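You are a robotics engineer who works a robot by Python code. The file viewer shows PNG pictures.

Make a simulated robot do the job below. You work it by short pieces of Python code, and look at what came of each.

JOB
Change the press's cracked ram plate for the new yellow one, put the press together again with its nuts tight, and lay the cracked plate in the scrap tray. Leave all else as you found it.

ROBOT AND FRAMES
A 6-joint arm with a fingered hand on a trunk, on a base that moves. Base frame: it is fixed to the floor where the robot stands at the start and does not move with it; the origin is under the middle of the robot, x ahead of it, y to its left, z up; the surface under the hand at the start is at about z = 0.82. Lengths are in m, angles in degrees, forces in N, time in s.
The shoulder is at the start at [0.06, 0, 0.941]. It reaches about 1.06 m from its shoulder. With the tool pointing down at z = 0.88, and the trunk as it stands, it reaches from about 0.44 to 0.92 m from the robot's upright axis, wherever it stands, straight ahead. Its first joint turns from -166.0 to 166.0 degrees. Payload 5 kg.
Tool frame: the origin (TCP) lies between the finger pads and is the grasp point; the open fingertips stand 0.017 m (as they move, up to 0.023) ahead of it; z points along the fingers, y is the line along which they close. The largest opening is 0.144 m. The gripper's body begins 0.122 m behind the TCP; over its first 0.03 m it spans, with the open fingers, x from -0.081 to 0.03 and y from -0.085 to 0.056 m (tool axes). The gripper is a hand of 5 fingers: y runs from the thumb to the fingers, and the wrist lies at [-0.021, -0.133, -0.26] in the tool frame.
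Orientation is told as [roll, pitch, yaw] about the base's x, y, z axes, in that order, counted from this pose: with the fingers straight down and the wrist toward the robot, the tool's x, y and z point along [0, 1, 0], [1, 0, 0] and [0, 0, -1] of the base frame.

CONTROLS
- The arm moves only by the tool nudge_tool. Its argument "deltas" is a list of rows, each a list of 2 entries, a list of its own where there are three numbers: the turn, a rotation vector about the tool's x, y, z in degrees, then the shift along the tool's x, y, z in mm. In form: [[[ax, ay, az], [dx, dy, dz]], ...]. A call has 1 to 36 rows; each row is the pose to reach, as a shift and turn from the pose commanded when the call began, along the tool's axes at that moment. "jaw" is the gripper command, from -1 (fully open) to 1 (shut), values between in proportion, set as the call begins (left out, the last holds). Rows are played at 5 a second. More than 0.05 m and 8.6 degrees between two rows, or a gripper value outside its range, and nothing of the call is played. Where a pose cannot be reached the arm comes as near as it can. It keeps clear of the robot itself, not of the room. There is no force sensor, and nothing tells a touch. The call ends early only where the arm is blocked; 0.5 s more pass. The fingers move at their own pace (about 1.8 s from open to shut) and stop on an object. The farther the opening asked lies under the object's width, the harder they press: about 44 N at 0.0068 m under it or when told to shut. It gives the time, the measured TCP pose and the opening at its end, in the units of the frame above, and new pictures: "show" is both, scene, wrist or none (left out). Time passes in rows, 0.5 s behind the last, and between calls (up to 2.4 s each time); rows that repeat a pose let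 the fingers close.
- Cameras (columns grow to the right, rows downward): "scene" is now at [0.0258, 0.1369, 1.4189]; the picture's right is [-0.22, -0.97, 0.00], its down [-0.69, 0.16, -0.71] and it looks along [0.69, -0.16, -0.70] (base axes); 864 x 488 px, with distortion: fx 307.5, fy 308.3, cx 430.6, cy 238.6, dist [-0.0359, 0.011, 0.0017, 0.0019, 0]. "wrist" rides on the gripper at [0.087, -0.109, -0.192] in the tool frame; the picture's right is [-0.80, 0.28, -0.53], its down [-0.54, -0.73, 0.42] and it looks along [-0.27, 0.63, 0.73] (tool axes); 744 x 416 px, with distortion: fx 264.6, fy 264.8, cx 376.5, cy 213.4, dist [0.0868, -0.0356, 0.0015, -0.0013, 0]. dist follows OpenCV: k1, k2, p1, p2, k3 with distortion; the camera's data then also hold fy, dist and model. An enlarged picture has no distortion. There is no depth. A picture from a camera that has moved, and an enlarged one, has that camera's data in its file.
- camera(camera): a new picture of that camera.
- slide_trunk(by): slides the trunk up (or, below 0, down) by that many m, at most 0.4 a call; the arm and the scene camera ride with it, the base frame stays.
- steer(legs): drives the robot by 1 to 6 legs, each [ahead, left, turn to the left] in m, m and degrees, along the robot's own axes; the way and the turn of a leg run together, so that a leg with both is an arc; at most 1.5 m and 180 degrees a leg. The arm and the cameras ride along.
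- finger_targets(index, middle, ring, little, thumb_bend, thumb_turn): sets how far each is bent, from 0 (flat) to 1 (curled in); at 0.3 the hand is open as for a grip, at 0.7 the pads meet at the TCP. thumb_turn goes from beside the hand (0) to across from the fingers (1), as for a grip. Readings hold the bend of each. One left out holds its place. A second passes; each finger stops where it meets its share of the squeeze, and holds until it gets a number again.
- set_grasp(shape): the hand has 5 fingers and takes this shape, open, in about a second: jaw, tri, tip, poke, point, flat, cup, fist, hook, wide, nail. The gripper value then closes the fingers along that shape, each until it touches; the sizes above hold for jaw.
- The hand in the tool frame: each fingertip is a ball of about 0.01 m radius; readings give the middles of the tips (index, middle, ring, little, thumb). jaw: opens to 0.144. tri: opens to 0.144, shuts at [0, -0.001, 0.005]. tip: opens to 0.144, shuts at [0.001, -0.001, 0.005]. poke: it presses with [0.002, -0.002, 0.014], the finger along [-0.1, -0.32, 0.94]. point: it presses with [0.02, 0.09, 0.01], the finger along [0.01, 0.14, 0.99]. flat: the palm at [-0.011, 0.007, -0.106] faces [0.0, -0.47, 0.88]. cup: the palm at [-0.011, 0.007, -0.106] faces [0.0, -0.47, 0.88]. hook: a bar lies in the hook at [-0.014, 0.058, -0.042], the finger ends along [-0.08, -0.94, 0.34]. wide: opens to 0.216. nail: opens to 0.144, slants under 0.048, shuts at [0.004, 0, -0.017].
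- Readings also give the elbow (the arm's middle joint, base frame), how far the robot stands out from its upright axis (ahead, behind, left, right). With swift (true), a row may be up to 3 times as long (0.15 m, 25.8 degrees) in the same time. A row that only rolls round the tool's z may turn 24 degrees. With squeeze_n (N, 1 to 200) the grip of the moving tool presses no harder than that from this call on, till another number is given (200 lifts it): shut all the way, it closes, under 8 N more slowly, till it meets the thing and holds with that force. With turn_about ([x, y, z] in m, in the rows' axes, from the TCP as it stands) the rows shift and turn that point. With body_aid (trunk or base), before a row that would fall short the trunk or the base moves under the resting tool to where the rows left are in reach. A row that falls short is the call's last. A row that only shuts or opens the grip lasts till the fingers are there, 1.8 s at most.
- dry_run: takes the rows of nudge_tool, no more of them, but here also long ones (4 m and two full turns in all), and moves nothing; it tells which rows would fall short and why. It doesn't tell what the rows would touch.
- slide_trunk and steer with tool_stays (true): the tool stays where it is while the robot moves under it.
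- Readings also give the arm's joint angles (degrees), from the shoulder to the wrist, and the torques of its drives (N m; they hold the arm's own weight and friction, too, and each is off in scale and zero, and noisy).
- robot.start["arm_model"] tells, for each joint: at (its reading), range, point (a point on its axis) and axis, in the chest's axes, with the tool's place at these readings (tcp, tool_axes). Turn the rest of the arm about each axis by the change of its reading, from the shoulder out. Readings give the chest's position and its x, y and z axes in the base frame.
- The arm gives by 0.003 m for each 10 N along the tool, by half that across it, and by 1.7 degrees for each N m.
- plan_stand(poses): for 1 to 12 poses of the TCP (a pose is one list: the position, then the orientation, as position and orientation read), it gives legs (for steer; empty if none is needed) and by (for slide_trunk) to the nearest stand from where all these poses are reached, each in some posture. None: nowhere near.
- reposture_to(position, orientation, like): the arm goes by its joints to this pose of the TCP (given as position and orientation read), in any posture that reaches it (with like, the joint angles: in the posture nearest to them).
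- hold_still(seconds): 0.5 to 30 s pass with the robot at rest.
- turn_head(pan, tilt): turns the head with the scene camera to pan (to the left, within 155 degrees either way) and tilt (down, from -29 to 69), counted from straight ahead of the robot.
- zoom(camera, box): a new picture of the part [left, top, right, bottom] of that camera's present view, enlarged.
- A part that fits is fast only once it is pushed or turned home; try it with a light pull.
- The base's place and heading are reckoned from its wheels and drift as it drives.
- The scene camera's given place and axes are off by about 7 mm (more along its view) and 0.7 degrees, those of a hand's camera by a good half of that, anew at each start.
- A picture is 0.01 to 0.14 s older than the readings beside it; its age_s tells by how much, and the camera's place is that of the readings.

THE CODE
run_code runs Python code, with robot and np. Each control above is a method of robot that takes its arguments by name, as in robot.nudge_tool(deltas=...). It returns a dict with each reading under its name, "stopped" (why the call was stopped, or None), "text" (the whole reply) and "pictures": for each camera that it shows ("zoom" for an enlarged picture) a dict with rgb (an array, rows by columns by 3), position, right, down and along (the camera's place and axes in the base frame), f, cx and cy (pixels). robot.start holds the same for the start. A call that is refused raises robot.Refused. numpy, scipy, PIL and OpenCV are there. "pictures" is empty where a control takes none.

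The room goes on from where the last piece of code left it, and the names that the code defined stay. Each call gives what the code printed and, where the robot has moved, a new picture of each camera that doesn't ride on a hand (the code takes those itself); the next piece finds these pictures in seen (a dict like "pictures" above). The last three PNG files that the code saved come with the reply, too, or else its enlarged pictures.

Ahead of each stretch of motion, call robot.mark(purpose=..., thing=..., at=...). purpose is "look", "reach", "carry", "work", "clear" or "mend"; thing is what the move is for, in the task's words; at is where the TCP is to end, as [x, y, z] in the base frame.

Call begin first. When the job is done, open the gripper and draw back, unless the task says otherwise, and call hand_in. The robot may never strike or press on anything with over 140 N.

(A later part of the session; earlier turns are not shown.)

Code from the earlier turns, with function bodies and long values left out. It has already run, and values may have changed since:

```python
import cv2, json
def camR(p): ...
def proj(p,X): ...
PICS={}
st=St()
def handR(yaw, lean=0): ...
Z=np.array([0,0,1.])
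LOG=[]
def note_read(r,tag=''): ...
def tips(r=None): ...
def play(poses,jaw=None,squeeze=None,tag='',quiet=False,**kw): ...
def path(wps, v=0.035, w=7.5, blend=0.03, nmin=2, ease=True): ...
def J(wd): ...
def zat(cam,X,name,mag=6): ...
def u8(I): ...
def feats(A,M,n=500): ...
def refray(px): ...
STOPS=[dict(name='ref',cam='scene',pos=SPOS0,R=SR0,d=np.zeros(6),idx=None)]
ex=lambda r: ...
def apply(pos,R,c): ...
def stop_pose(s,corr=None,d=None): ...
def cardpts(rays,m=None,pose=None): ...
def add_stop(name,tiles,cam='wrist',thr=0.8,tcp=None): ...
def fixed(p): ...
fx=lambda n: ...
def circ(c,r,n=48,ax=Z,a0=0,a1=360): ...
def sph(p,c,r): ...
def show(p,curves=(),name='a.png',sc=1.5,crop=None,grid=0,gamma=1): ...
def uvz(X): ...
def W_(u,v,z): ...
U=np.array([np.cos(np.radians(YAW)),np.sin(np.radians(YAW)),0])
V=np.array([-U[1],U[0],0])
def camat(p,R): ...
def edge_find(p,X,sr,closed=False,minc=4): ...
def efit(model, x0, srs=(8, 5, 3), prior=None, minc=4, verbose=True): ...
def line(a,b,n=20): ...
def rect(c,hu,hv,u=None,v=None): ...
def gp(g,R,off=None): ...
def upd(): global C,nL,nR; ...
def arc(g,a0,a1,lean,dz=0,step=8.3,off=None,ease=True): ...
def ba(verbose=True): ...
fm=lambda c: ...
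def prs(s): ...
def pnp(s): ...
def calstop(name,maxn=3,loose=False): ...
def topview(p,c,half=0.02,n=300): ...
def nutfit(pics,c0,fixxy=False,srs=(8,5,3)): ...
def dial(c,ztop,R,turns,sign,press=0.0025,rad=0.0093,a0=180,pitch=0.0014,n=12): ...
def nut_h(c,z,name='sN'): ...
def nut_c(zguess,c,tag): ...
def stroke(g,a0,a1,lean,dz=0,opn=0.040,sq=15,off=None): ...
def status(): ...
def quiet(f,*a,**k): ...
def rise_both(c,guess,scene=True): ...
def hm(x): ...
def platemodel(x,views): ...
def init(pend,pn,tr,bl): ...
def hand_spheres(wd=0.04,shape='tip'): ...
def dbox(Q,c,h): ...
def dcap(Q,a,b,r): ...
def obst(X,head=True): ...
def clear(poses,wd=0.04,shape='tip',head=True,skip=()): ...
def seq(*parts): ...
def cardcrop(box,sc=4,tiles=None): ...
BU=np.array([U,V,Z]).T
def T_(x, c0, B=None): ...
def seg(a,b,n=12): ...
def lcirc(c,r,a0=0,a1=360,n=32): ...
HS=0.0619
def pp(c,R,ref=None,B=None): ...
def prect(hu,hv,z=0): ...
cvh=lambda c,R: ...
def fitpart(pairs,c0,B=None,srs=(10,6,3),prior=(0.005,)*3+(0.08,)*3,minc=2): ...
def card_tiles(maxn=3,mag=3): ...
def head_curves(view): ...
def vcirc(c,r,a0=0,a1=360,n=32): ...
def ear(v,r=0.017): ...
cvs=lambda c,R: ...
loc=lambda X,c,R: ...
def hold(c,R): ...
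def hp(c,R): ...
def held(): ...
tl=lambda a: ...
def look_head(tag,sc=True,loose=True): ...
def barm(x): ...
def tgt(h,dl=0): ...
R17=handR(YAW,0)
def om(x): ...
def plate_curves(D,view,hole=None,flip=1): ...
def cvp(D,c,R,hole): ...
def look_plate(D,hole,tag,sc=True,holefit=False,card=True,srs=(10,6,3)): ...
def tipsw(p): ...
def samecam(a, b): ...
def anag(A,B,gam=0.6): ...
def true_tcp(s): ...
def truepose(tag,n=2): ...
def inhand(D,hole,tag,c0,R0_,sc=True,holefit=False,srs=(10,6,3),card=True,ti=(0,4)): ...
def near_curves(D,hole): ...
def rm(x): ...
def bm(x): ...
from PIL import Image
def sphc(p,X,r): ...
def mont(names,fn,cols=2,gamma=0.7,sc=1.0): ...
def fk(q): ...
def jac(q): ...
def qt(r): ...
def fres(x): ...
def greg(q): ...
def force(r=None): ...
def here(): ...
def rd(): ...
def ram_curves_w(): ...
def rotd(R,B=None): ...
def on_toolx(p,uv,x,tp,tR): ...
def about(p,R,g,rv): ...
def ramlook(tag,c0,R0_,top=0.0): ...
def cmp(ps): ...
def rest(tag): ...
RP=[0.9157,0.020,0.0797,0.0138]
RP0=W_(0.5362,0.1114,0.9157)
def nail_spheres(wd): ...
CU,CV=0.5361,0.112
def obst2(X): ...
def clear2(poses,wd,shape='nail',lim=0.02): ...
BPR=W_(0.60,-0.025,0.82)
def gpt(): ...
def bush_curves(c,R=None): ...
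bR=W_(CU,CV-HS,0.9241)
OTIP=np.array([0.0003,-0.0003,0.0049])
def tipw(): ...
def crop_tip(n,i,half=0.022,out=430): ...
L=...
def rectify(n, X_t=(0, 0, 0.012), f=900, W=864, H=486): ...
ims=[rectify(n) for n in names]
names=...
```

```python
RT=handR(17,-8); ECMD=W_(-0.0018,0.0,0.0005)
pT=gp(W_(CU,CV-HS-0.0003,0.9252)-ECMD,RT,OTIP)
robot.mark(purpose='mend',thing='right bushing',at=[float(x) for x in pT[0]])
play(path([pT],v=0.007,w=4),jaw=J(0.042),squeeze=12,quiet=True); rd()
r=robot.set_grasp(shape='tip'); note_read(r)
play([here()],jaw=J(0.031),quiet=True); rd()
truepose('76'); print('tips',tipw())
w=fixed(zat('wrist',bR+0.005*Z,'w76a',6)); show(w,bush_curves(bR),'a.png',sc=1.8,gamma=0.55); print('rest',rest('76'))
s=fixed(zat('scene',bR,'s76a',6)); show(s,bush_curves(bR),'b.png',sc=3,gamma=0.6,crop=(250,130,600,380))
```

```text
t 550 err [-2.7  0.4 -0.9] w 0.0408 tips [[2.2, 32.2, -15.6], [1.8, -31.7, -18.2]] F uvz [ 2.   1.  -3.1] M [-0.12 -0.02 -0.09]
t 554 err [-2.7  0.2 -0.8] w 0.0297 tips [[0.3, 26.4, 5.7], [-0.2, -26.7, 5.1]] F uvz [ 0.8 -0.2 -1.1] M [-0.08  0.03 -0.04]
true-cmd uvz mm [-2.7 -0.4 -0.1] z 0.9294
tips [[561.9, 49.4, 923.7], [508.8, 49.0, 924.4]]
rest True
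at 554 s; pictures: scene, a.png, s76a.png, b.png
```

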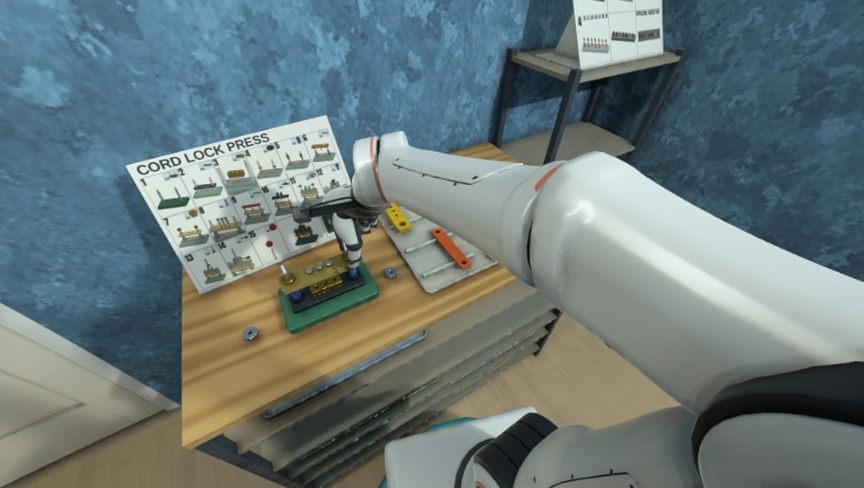

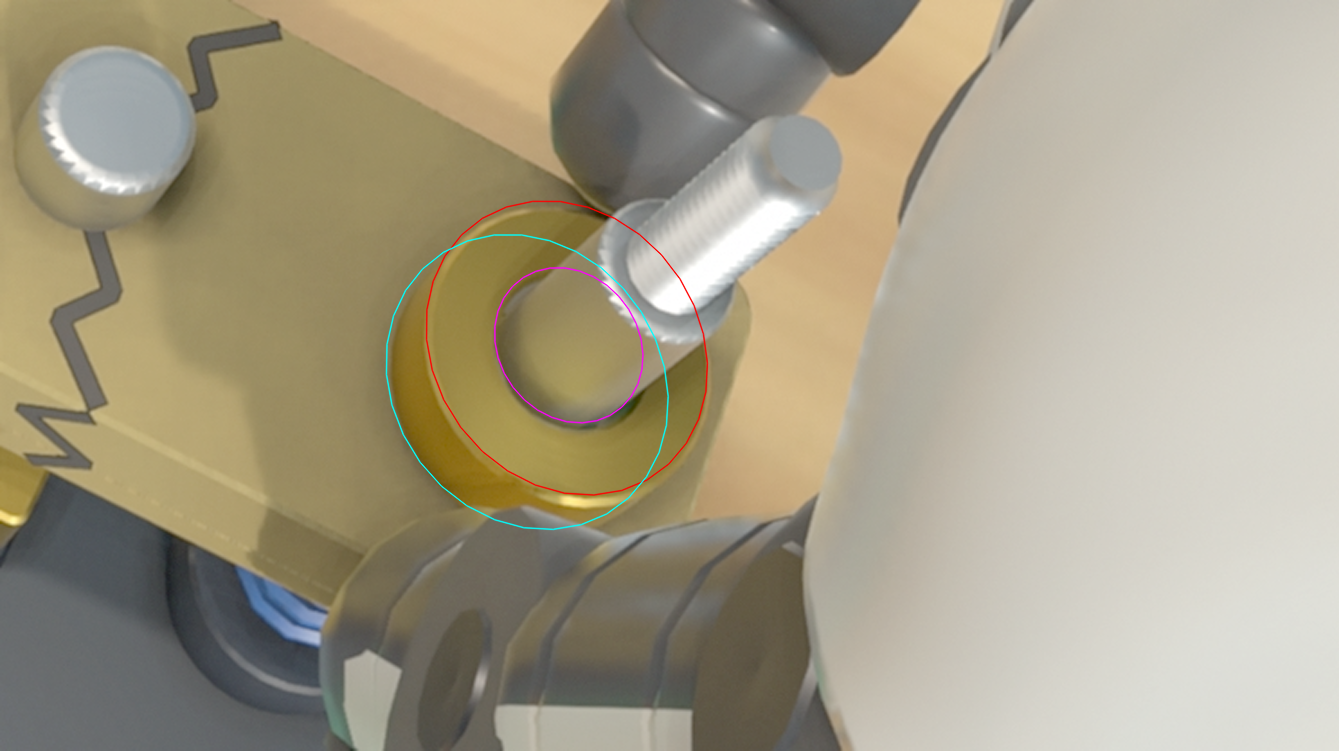

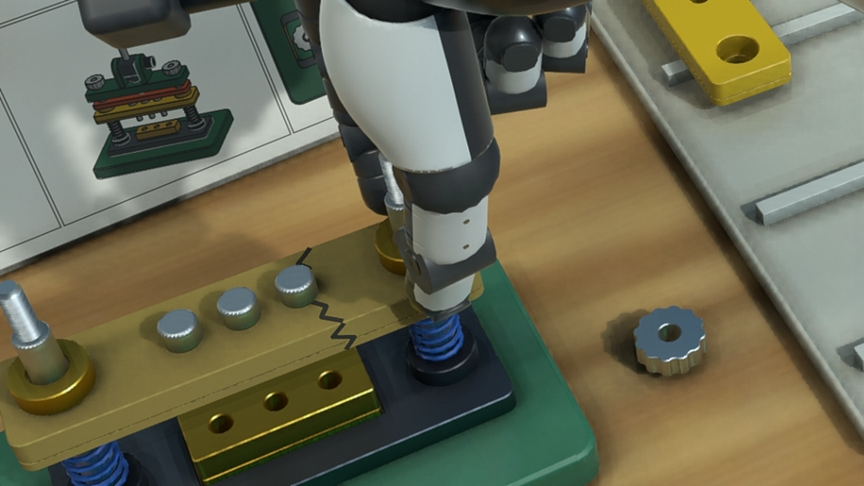

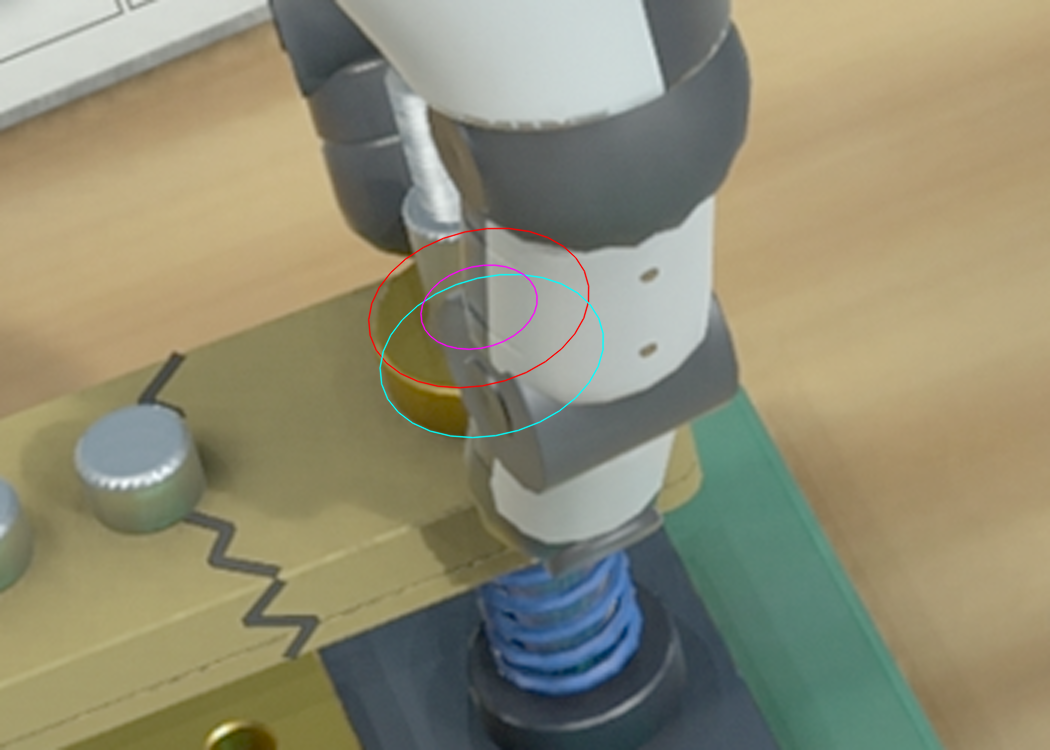

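```python
def bushfit(tag,c0,sc=True,show_=True):
    w=fixed(zat('wrist',c0,'w'+tag+'a',6)); s=fixed(zat('scene',c0,'s'+tag+'a',6))
    def model(x):
        c=c0+x[0]*U+x[1]*V+x[2]*Z
        arcs=lambda r,dz,a0,a1:np.array([c+dz*Z+r*(np.cos(t)*U+np.sin(t)*V) for t in np.radians(np.linspace(a0,a1,16))])
        return [(w,arcs(0.0126,0,35,135)),(w,arcs(0.013,-0.0084,80,150))]+([(s,arcs(0.0126,0,50,140)),(s,arcs(0.013,-0.0084,100,150))] if sc else [])
    x=efit(model,np.zeros(3),srs=(14,7,3),prior=np.array([0.0005,0.0005,0.004]),minc=2,verbose=False); c=c0+x[0]*U+x[1]*V+x[2]*Z
    print(' bushing top',(uvz(c)*1000).round(1))
    if show_: show(w,bush_curves(c),'a.png',sc=1.6,gamma=0.55); show(s,bush_curves(c),'b.png',sc=3,gamma=0.6,crop=(250,120,620,370))
    return c
play([here()],jaw=1,squeeze=7,quiet=True); rd()
play([here()],jaw=1,squeeze=12,quiet=True); rd()
truepose('77'); print('tips',tipw())
robot.mark(purpose='carry',thing='right bushing',at=[float(x) for x in gp(BPR+0.019*Z,RT,OTIP)[0]])
play([(st.p+0.001*Z,st.R),(st.p+0.002*Z,st.R)],quiet=True); rd()
truepose('78'); print('tips',tipw())
cb=bushfit('78',W_(0.5356,0.0498,0.925)); print('rest',rest('78'))
```

```text
t 555 err [-0.1 -1.2  7.6] w 0.0085 tips [[1.7, 16.1, 6.0], [0.1, -17.1, 4.6]] F uvz [ 1.4 -6.8 20.2] M [-0.28 -0.27 -0.2 ]
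t 556 err [-0.  -1.1 10. ] w 0.0055 tips [[2.1, 11.7, 6.8], [-0.1, -15.5, 3.8]] F uvz [ 4.2 -4.  19.9] M [-0.18 -0.28 -0.18]
true-cmd uvz mm [-0.9 -1.8  9.2] z 0.9387
tips [[549.1, 49.9, 932.3], [521.9, 47.5, 934.8]]
t 557 err [-0.  -0.8  8.1] w 0.0051 tips [[2.1, 11.7, 6.8], [-1.2, -15.0, 4.5]] F uvz [ 3.  -4.9 14.4] M [-0.21  0.07 -0.14]
true-cmd uvz mm [-0.9 -1.6  6.7] z 0.9383
tips [[549.0, 50.2, 931.8], [522.3, 46.7, 933.6]]
 bushing top [536.5  49.7 923.3]
rest True
at 557 s; pictures: scene, s78a.png, a.png, b.png
```

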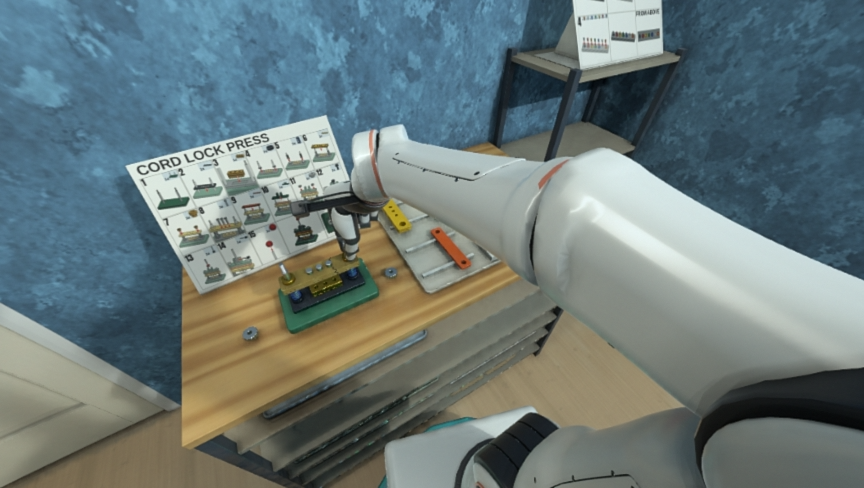

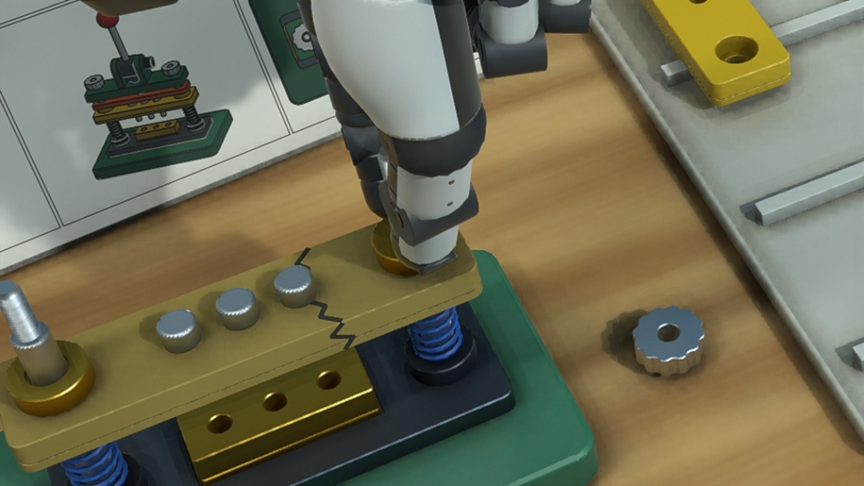

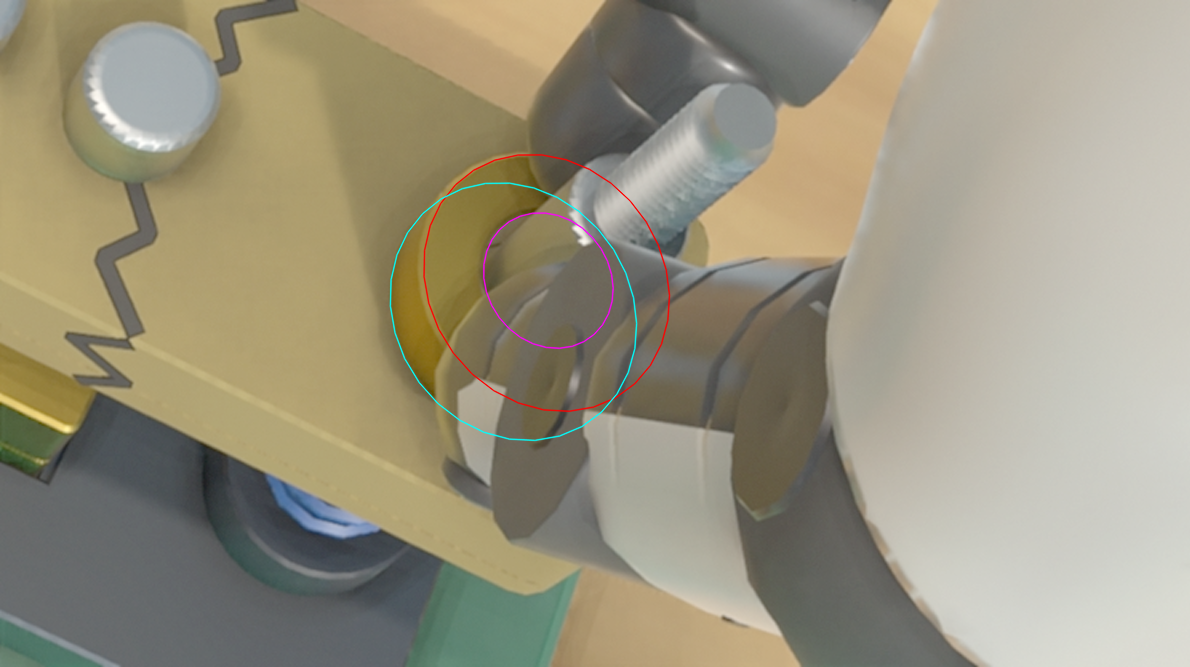

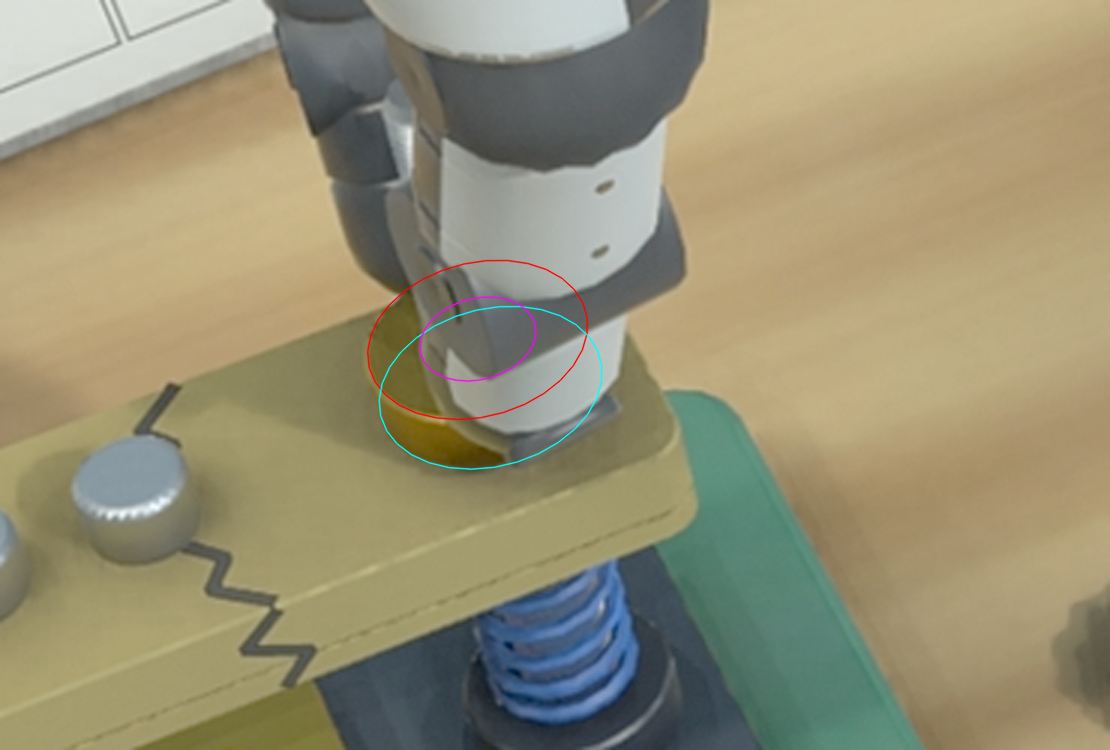

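```python
ECMD=W_(-0.0018,0.0,0.0004)
RC=ex(np.radians(-2.0)*V)@R17; OC=np.array([0.0,0.0,0.0048])
pH=gp(W_(CU,0.1114,0.951)-ECMD,RC,OC)
robot.mark(purpose='reach',thing='cracked ram plate',at=[float(x) for x in gp(W_(CU,0.1114,0.8978)-ECMD,RC,OC)[0]])
play(path([(st.p+0.022*Z,st.R),pH],v=0.016,blend=0.008),jaw=J(0.045),quiet=True); rd()
r=robot.set_grasp(shape='tri'); note_read(r)
r=robot.finger_targets(index=0.53,middle=0.53,little=0.3,thumb_bend=0.53); note_read(r)
print(r['text'][:600])
truepose('79'); print((np.array([uvz(t) for t in st.tp+tips()@st.tR.T])*1000).round(1))
w=fixed(zat('wrist',RP0+0.02*Z,'w79a',2)); s=fixed(zat('scene',RP0+0.03*Z,'s79a',4))
```

```text
t 559 err [-2.4  1.   1. ] w 0.0441 tips [[-0.7, 31.7, 6.3], [-0.6, -33.6, 4.7]] F uvz [-0.3  0.5  0.5] M [-0.16  0.16 -0.13]
clock: 561.1
position: [0.4806, 0.2645, 0.9553]
orientation: [-0.1, -2.1, 16.8]
width: 0.1041
shape: fingers
bend: [0.36, 0.44, 0.95, 0.92, 0.42, 0.97]
fingertips: [[0.0102, 0.0679, 0.008], [-0.016, 0.057, 0.0061], [-0.0364, -0.0099, -0.0786], [-0.054, -0.0108, -0.0783], [0.0057, -0.0509, 0.0058]]
joint angles: [-35.1, -14.6, 0.0, 121.5, -30.6, 43.0, 18.9]
joint torques: [0.17, -19.53, 0.32, -26.6, -0.86, -1.63, 0.03]
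elbow: [0.0183, -0.0274, 1.2946]
trunk travel left (down, up): [-0.35, 0.24]
robot x, y, heading: [0.0004, -0.0002, 0.0]
stands out: [0.58, 0.319, 0.329, 0.319]
chest position: [
true-cmd uvz mm [-2.1  0.8 -0.2] z 0.9552
[[ 603.8  122.2  949.6]
 [ 592.8   96.   951.2]
 [ 522.8   76.1 1033.5]
 [ 521.9   58.5 1033.3]
 [ 485.   118.   947.5]]
at 561 s; pictures: scene, w79a.png, s79a.png
```

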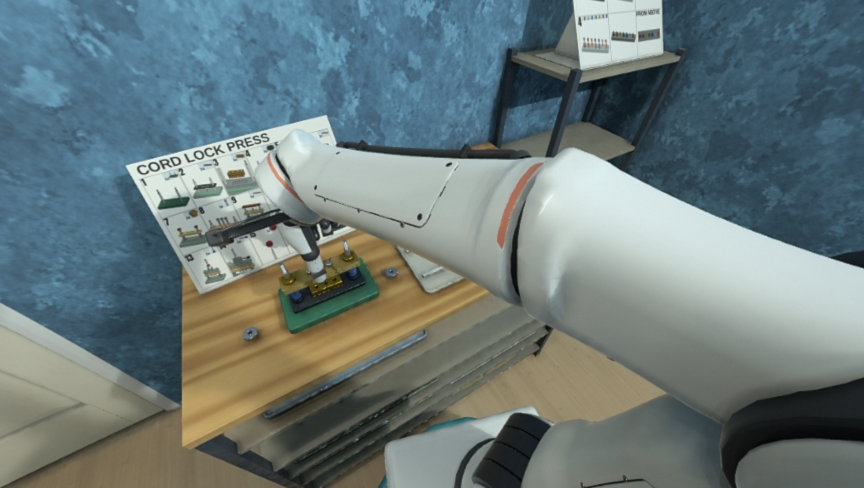

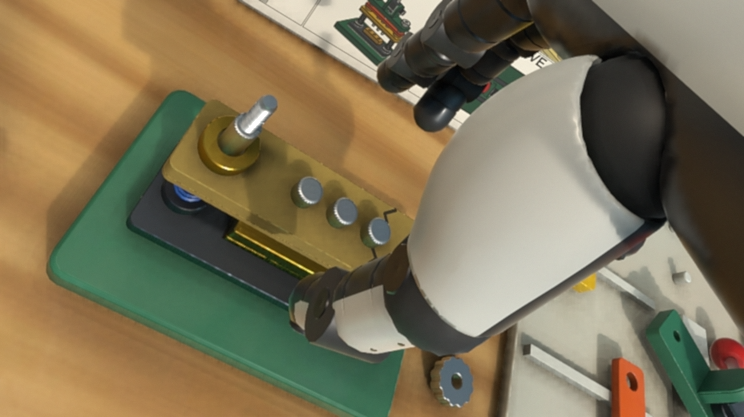

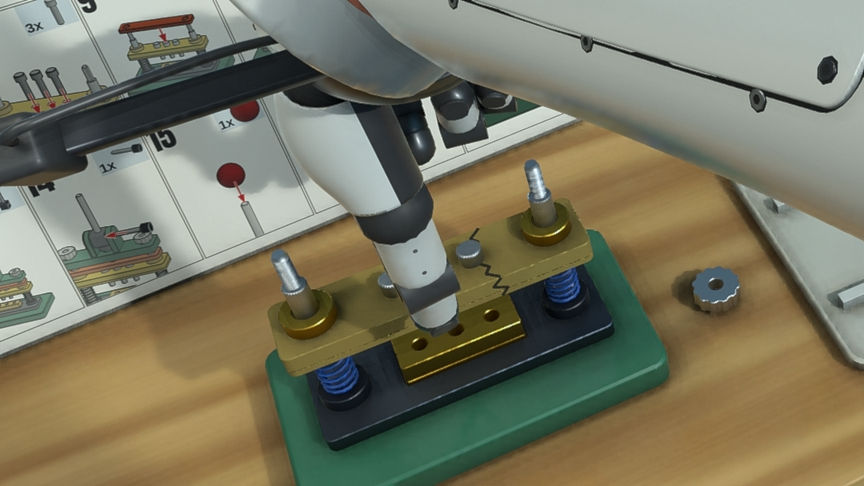

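```python
r=robot.finger_targets(index=0.53,middle=0.53,little=0.3,thumb_bend=0.53,thumb_turn=1.0); note_read(r); print(r['clock'],r['bend'],r['fingertips'])
r=robot.hold_still(seconds=1.0); note_read(r); print(r['clock'],r['bend'],r['fingertips'])
w=fixed(zat('wrist',RP0+0.02*Z,'w80a',2)); s=fixed(zat('scene',RP0+0.03*Z,'s80a',4))
```

```text
562.4 [0.42, 0.53, 0.95, 0.87, 0.52, 1.0] [[0.0087, 0.0576, 0.0087], [-0.0161, 0.0411, 0.0045], [-0.0364, -0.0099, -0.0786], [-0.0534, -0.0071, -0.0676], [0.0006, -0.0418, 0.0041]]
563.4 [0.45, 0.53, 0.95, 0.82, 0.52, 1.0] [[0.0089, 0.0521, 0.0089], [-0.0161, 0.0411, 0.0045], [-0.0364, -0.0099, -0.0786], [-0.0552, -0.0013, -0.0579], [0.0006, -0.0418, 0.0041]]
at 563 s; pictures: scene, w80a.png, s80a.png
```

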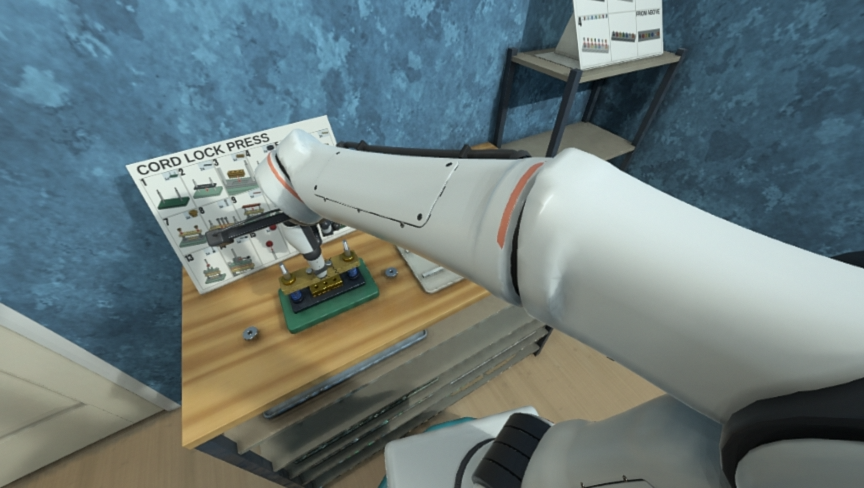

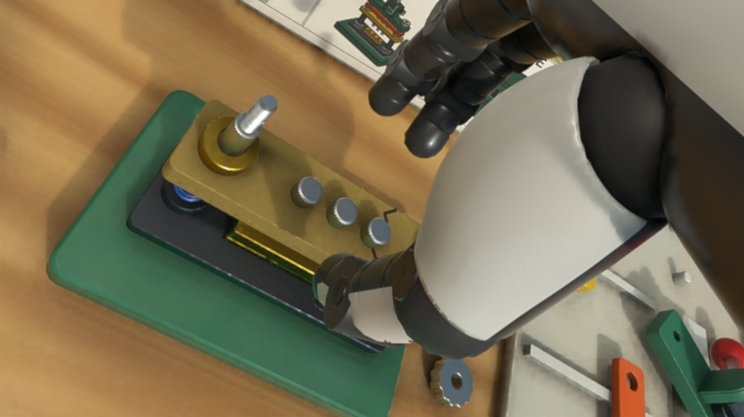

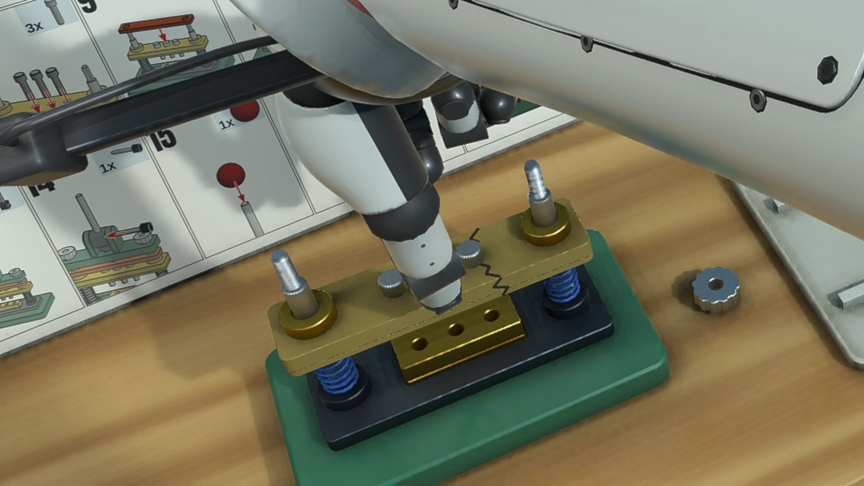

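```python
r=robot.set_grasp(shape='jaw'); note_read(r)
OC=np.array([-0.0018,0.0,0.0048]); ECMD=W_(-0.002,0.0003,0.0004)
pC=gp(W_(CU,0.1114,0.8978)-ECMD,RC,OC)
play([here()]+path([pC],v=0.014),jaw=J(0.056),quiet=True); rd()
truepose('81'); print((np.array([uvz(t) for t in st.tp+tips()@st.tR.T])*1000).round(1),st.r['bend'])
w=fixed(zat('wrist',RP0+0.012*V,'w81a',2.5)); s=fixed(zat('scene',RP0,'s81a',5))
c,R=fitpart([(w,plate_curves(RP,'w')),(s,plate_curves(RP,'s'))],RP0,BU,prior=(0.003,0.003,0.001,0.01,0.01,0.01)); print(uvz(c),rotd(R))
```

```text
t 568 err [-1.8  0.7  0.3] w 0.0563 tips [[9.3, 38.0, 5.9], [0.1, -39.3, 4.3]] F uvz [-0.6  0.7  0.1] M [-0.05  0.25  0.03]
true-cmd uvz mm [-2.2 -0.2  0.7] z 0.9029
[[573.9 121.8 898.3]
 [574.1  96.2 898.6]
 [574.2  73.8 904. ]
 [576.4  51.9 921.4]
 [496.6 112.8 897.2]] [0.55, 0.54, 0.54, 0.54, 0.54, 1.0]
fit: n 158 med|res| 0.46
[0.5361 0.112  0.9146] [-0.44  0.63 -0.28]
at 568 s; pictures: scene, w81a.png, s81a.png
```

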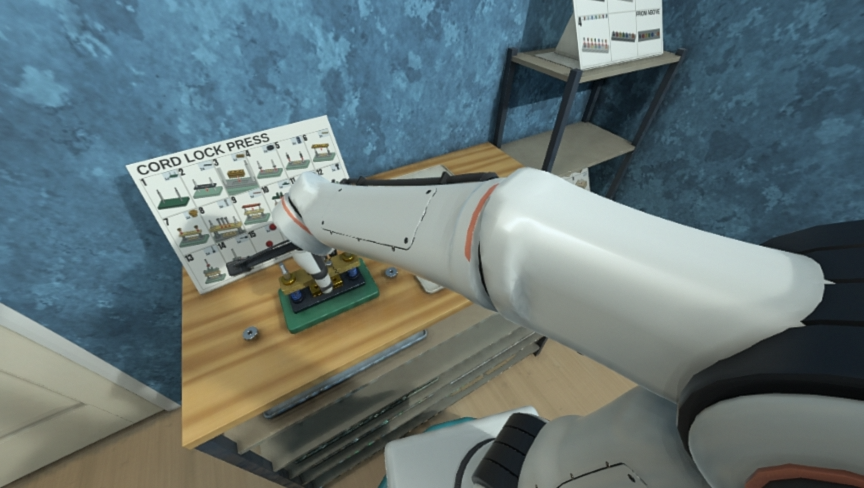

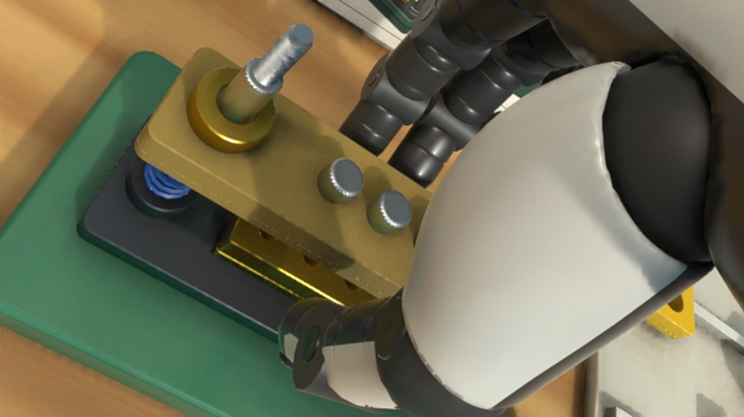

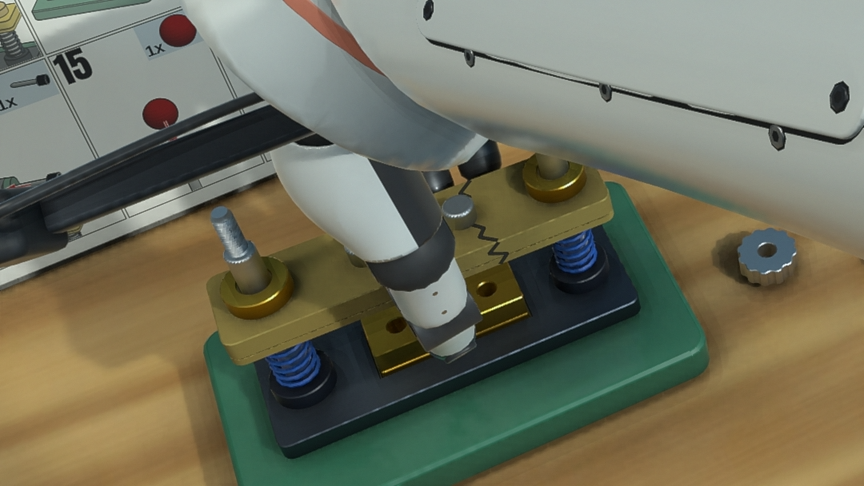

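```python
def tipall(): return (np.array([uvz(t) for t in st.tp+tips()@st.tR.T])*1000).round(1)[[0,1,4]].tolist()
def ft(**k):
    r=robot.finger_targets(**k); note_read(r); print(r['clock'],r['bend'],(tips()[[0,1,4]]*1000).round(1).tolist(),force()); return r
def wait(s=0.5):
    r=robot.hold_still(seconds=s); note_read(r); print(r['clock'],r['bend'],(tips()[[0,1,4]]*1000).round(1).tolist(),force()); return r
ft(index=0.62,middle=0.62,thumb_bend=0.62)
truepose('82'); print(tipall())
w=fixed(zat('wrist',RP0+0.012*V,'w82a',2.5)); s=fixed(zat('scene',RP0,'s82a',5)); print('rest',rest('82'))
```

```text
569.1 [0.63, 0.61, 0.54, 0.54, 0.61, 1.0] [[7.9, 24.2, 5.0], [-16.4, 26.7, 6.3], [2.5, -28.3, 4.9]] F uvz [ 1.6 -3.9 -2.3] M [ 0.02  0.03 -0.09]
true-cmd uvz mm [-1.5 -1.4  0.2] z 0.9024
[[560.8, 119.3, 898.2], [563.3, 95.0, 897.1], [508.3, 114.0, 896.5]]
rest True
at 569 s; pictures: scene, w82a.png, s82a.png
```

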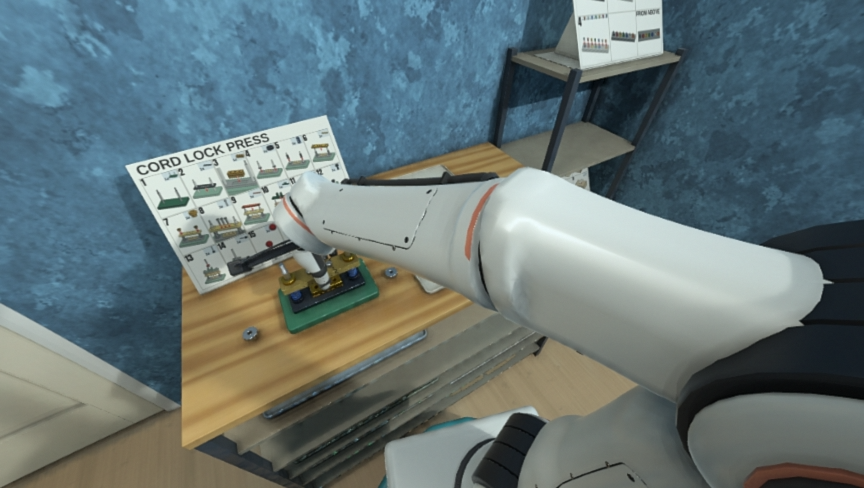

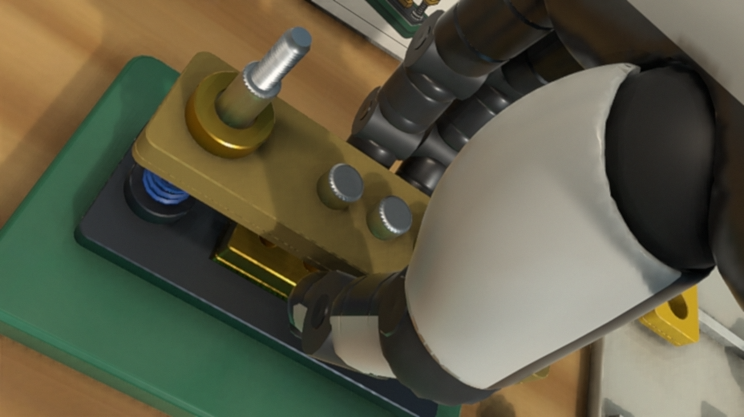

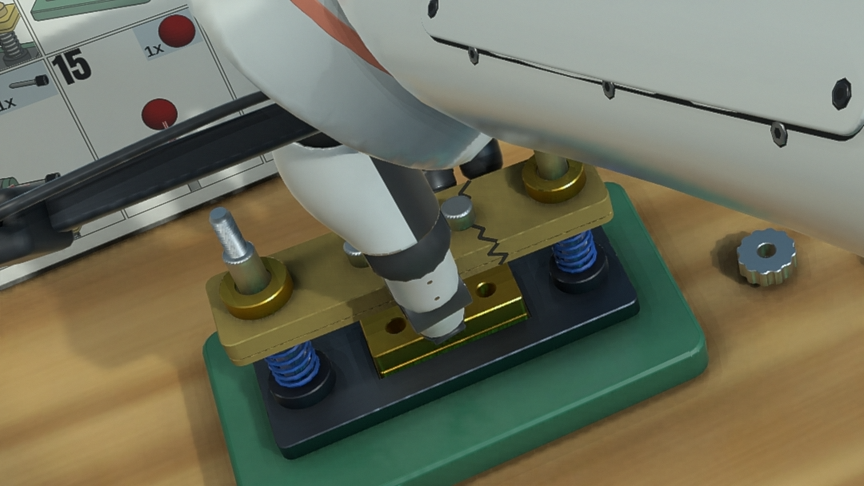

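```python
def plook(tag,c0,R0_,sc=True,D=None,card=True,hole=None,prior=(0.002,0.002,0.004,0.05,0.05,0.02),extra=True):
    D=D or RP
    if card: truepose(tag)
    else: st.tp,st.tR=st.mp.copy(),st.mR.copy()
    w=fixed(zat('wrist',c0+0.025*R0_[:,1],'w'+tag+'a',2.6)); ex_=[lcirc([0,0.0199,0.008],0.0058),lcirc([0,HS,0.0084],0.0126)] if extra else []
    prs_=[(w,plate_curves(D,'w',hole)+ex_)]
    if sc: s=fixed(zat('scene',c0,'s'+tag+'a',5.5)); prs_.append((s,plate_curves(D,'s',hole)))
    c,R=fitpart(prs_,c0,R0_,prior=prior); st.oc=st.tR.T@(c-st.tp); st.oR=st.tR.T@R
    Tt=st.tp+tips()@st.tR.T
    print(' plate',(uvz(c)*1000).round(1),rotd(R),'tips on plate',(((Tt[[0,1,4]]-c)@R)*1000).round(1).tolist())
    cv=cvp(D,c,R,hole or 0.013)
    show(w,cv+[circ(W_(CU,CV+HS,0.965),0.0033)],'a.png',sc=1.5,gamma=0.7)
    if sc: show(s,cv,'b.png',sc=1.5,gamma=0.7)
    return c,R
robot.mark(purpose='carry',thing='cracked ram plate',at=[float(x) for x in W_(0.518,-0.122,0.84)])
sh=W_(0.0004,-0.0011,0)
play([(st.p+sh+dz*Z,st.R) for dz in (0.0005,0.002,0.004,0.0065,0.009,0.012)],quiet=True); rd()
c83,R83=plook('83',RP0+0.009*Z,BU); print('rest',rest('83'))
```

```text
t 571 err [-0.7 -0.2  2.5] w 0.0384 tips [[9.0, 24.4, 5.9], [2.2, -27.9, 4.4]] F uvz [ -6.1 -10.1  17.6] M [-0.25  0.13  0.49]
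true-cmd uvz mm [ 0.  -0.8 10.9] z 0.9251
fit: n 137 med|res| 0.86
 plate [541.4 111.6 919.6] [-2.44  3.55  0.66] tips on plate [[21.6, 8.0, 2.5], [22.8, -16.3, 1.2], [-30.6, 2.0, -2.1]]
rest False
at 575 s; pictures: scene, s83a.png, a.png, b.png
```

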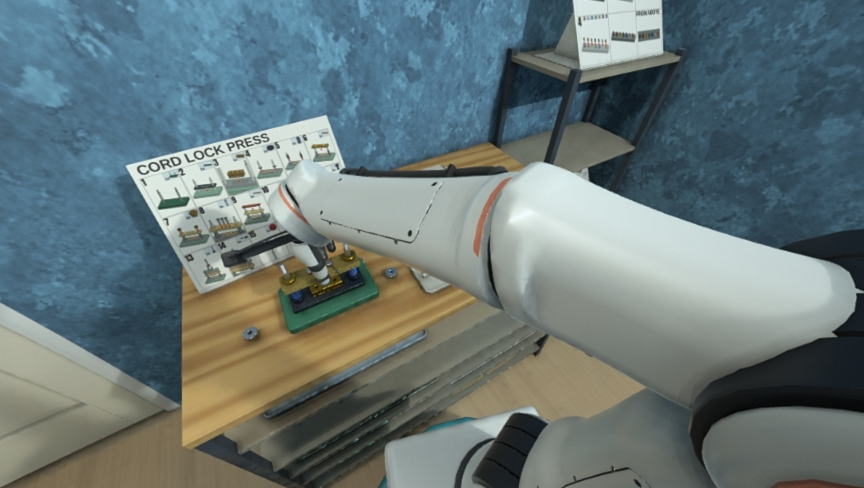

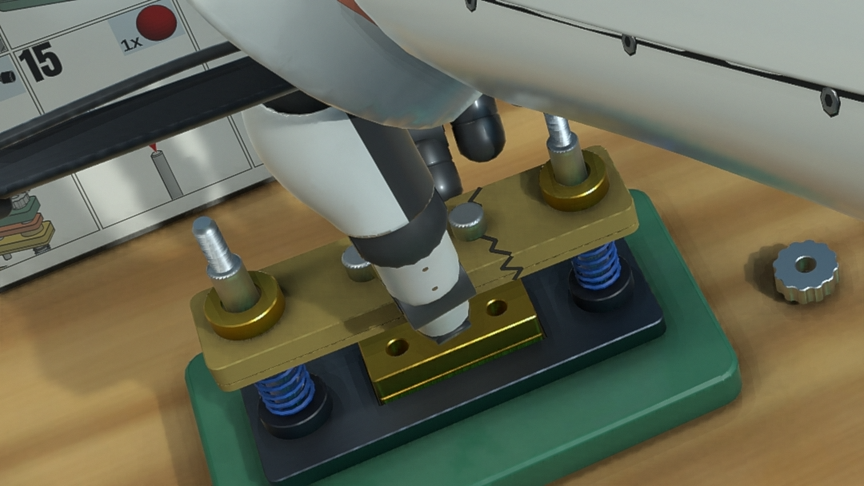

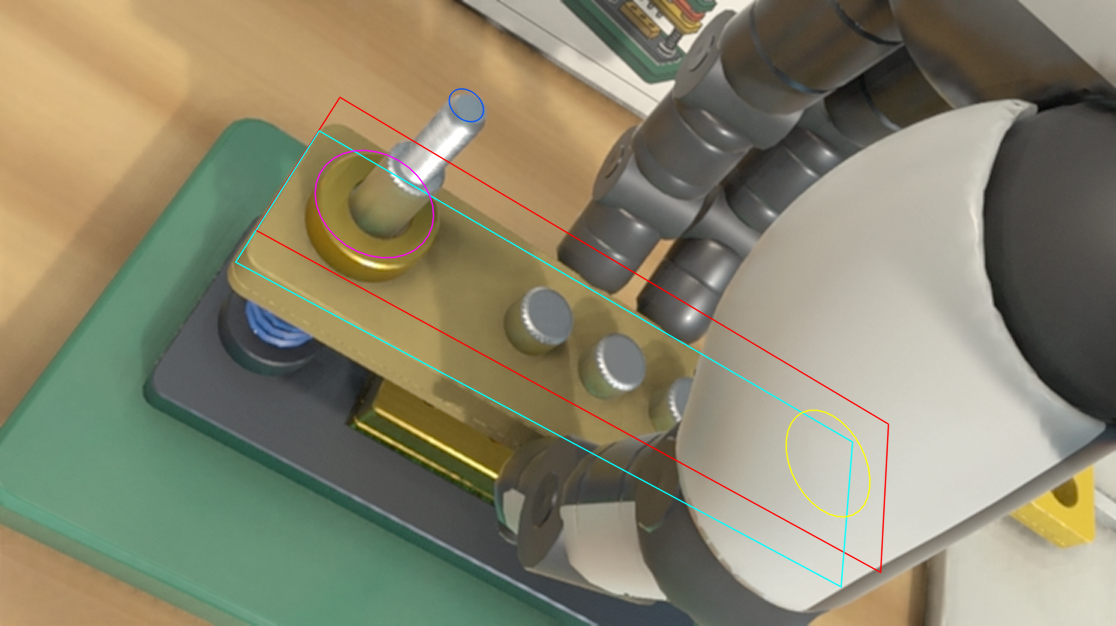

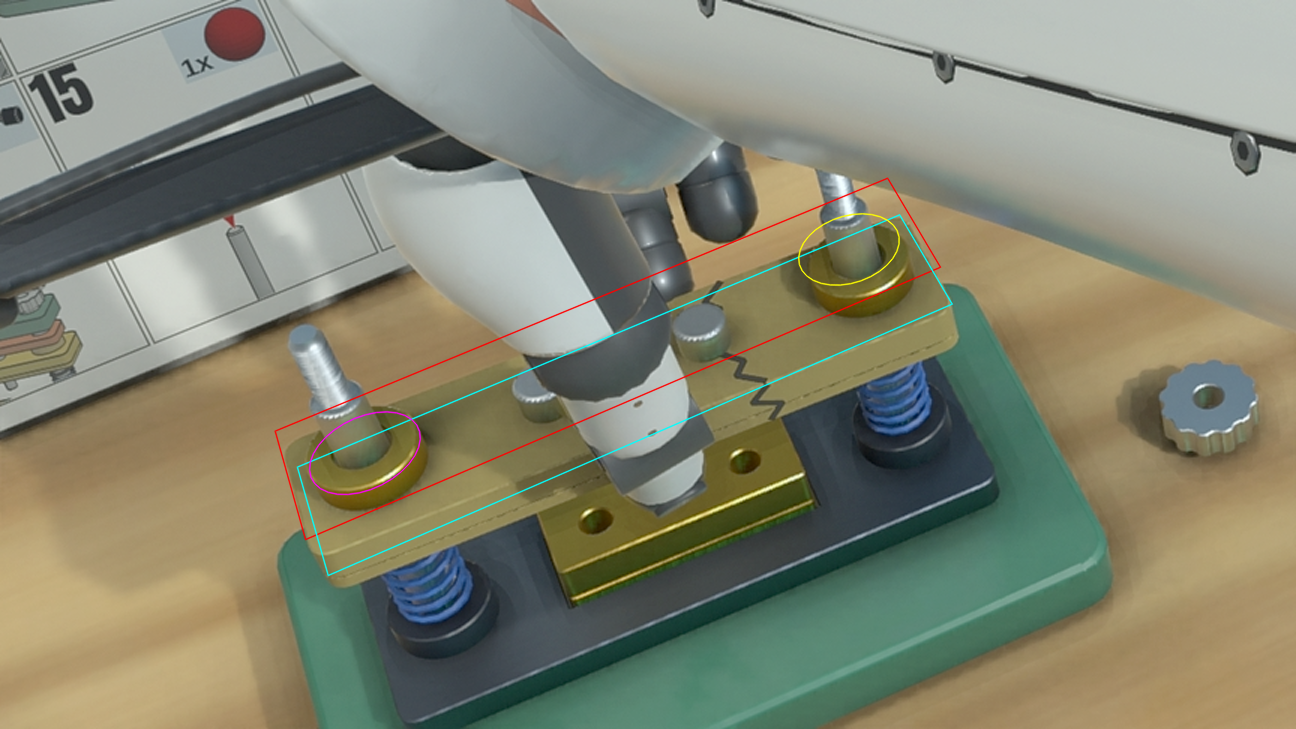

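```python
ps=[]; cam0=st.scam; u_,v_=proj(cam0,RP0-0.02*Z)[0]
box=[int(u_-72),int(v_-40),int(u_+72),int(v_+41)]
for k in range(8):
    r=robot.zoom(camera='scene',box=box); ps.append(r['pictures']['zoom']); 
print(r['text'][:300])
gs=[cv2.GaussianBlur(cv2.cvtColor(p['rgb'],cv2.COLOR_RGB2GRAY).astype(np.float32),(0,0),1.0) for p in ps]
sd=np.std(gs,axis=0); Image.fromarray(cv2.resize(np.clip(sd*12,0,255).astype(np.uint8),None,fx=1.8,fy=1.8)).save('a.png')
Image.fromarray(cv2.resize(ps[0]['rgb'],None,fx=1.8,fy=1.8,interpolation=cv2.INTER_CUBIC)).save('b.png')
f0=dict(ps[0]); f0['cam']='scene'; f0=fixed(f0)
pts={'bushL':W_(CU-0.008,CV+HS,0.922),'bushR':W_(CU-0.008,CV-HS,0.922),'studL':W_(CU,CV+HS,0.96),'springL':W_(CU-0.008,CV+HS,0.875),'washerL':W_(CU-0.012,CV+HS,0.855),'thumb':st.tp+st.tR@tips()[4]+0.005*Z-0.012*U,'punchR':W_(CU,CV-0.02,0.922),'die':W_(CU-0.01,CV+0.02,0.858)}
for n,X in pts.items():
    x,y=proj(f0,X)[0].round().astype(int); h=22; o_=[]
    for g_ in gs:
        m=cv2.matchTemplate(g_[y-h-10:y+h+10,x-h-10:x+h+10],gs[0][y-h:y+h,x-h:x+h],cv2.TM_CCOEFF_NORMED); m=cv2.resize(m,None,fx=8,fy=8,interpolation=cv2.INTER_CUBIC); j,i=np.unravel_index(m.argmax(),m.shape); o_.append((round((i+0.5)/8-10.5,1),round((j+0.5)/8-10.5,1)))
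    print(n,[(float(a),float(b)) for a,b in o_])
print('px/mm',f0['f']/np.linalg.norm(RP0-f0['position'])/1000)
```

```text
5.89 times; it has an f, cx and cy of its own
bushL [(0.6, -0.3), (-0.6, 0.4), (0.6, -0.4), (-0.6, 0.3), (-1.3, 0.6), (-1.2, 0.4), (-1.2, 0.4), (-1.2, 0.4)]
bushR [(0.6, -0.3), (0.4, -0.3), (0.4, -0.3), (0.4, -0.3), (0.6, -0.4), (0.6, -0.4), (0.6, -0.4), (0.6, -0.4)]
studL [(-0.2, -0.2), (-0.2, -0.2), (-0.2, -0.2), (-0.2, -0.2), (0.2, 0.3), (-0.2, -0.2), (-0.2, -0.2), (-0.2, -0.2)]
springL [(0.4, -0.3), (0.4, -0.3), (0.4, -0.3), (0.4, -0.3), (0.4, -0.3), (0.4, -0.3), (0.4, -0.3), (0.4, -0.3)]
washerL [(-0.6, 0.3), (0.6, -0.3), (-0.6, 0.3), (0.6, -0.3), (-0.4, 0.3), (-0.4, 0.3), (-0.4, 0.3), (-0.6, 0.3)]
thumb [(0.4, -0.3), (0.6, -0.4), (0.4, -0.3), (0.6, -0.4), (-0.4, 0.3), (0.4, -0.3), (0.4, -0.4), (0.4, -0.4)]
punchR [(-0.1, 0.1), (-0.1, 0.1), (-0.1, 0.1), (0.1, -0.1), (0.2, -0.2), (0.2, -0.2), (0.2, -0.2), (0.2, -0.2)]
die [(-1.4, 0.6), (1.4, -0.6), (1.4, -0.6), (1.4, -0.6), (1.4, -0.6), (1.4, -0.6), (1.4, -0.6), (1.4, -0.6)]
px/mm 2.7061936914605784
at 580 s; pictures: a.png, b.png
```

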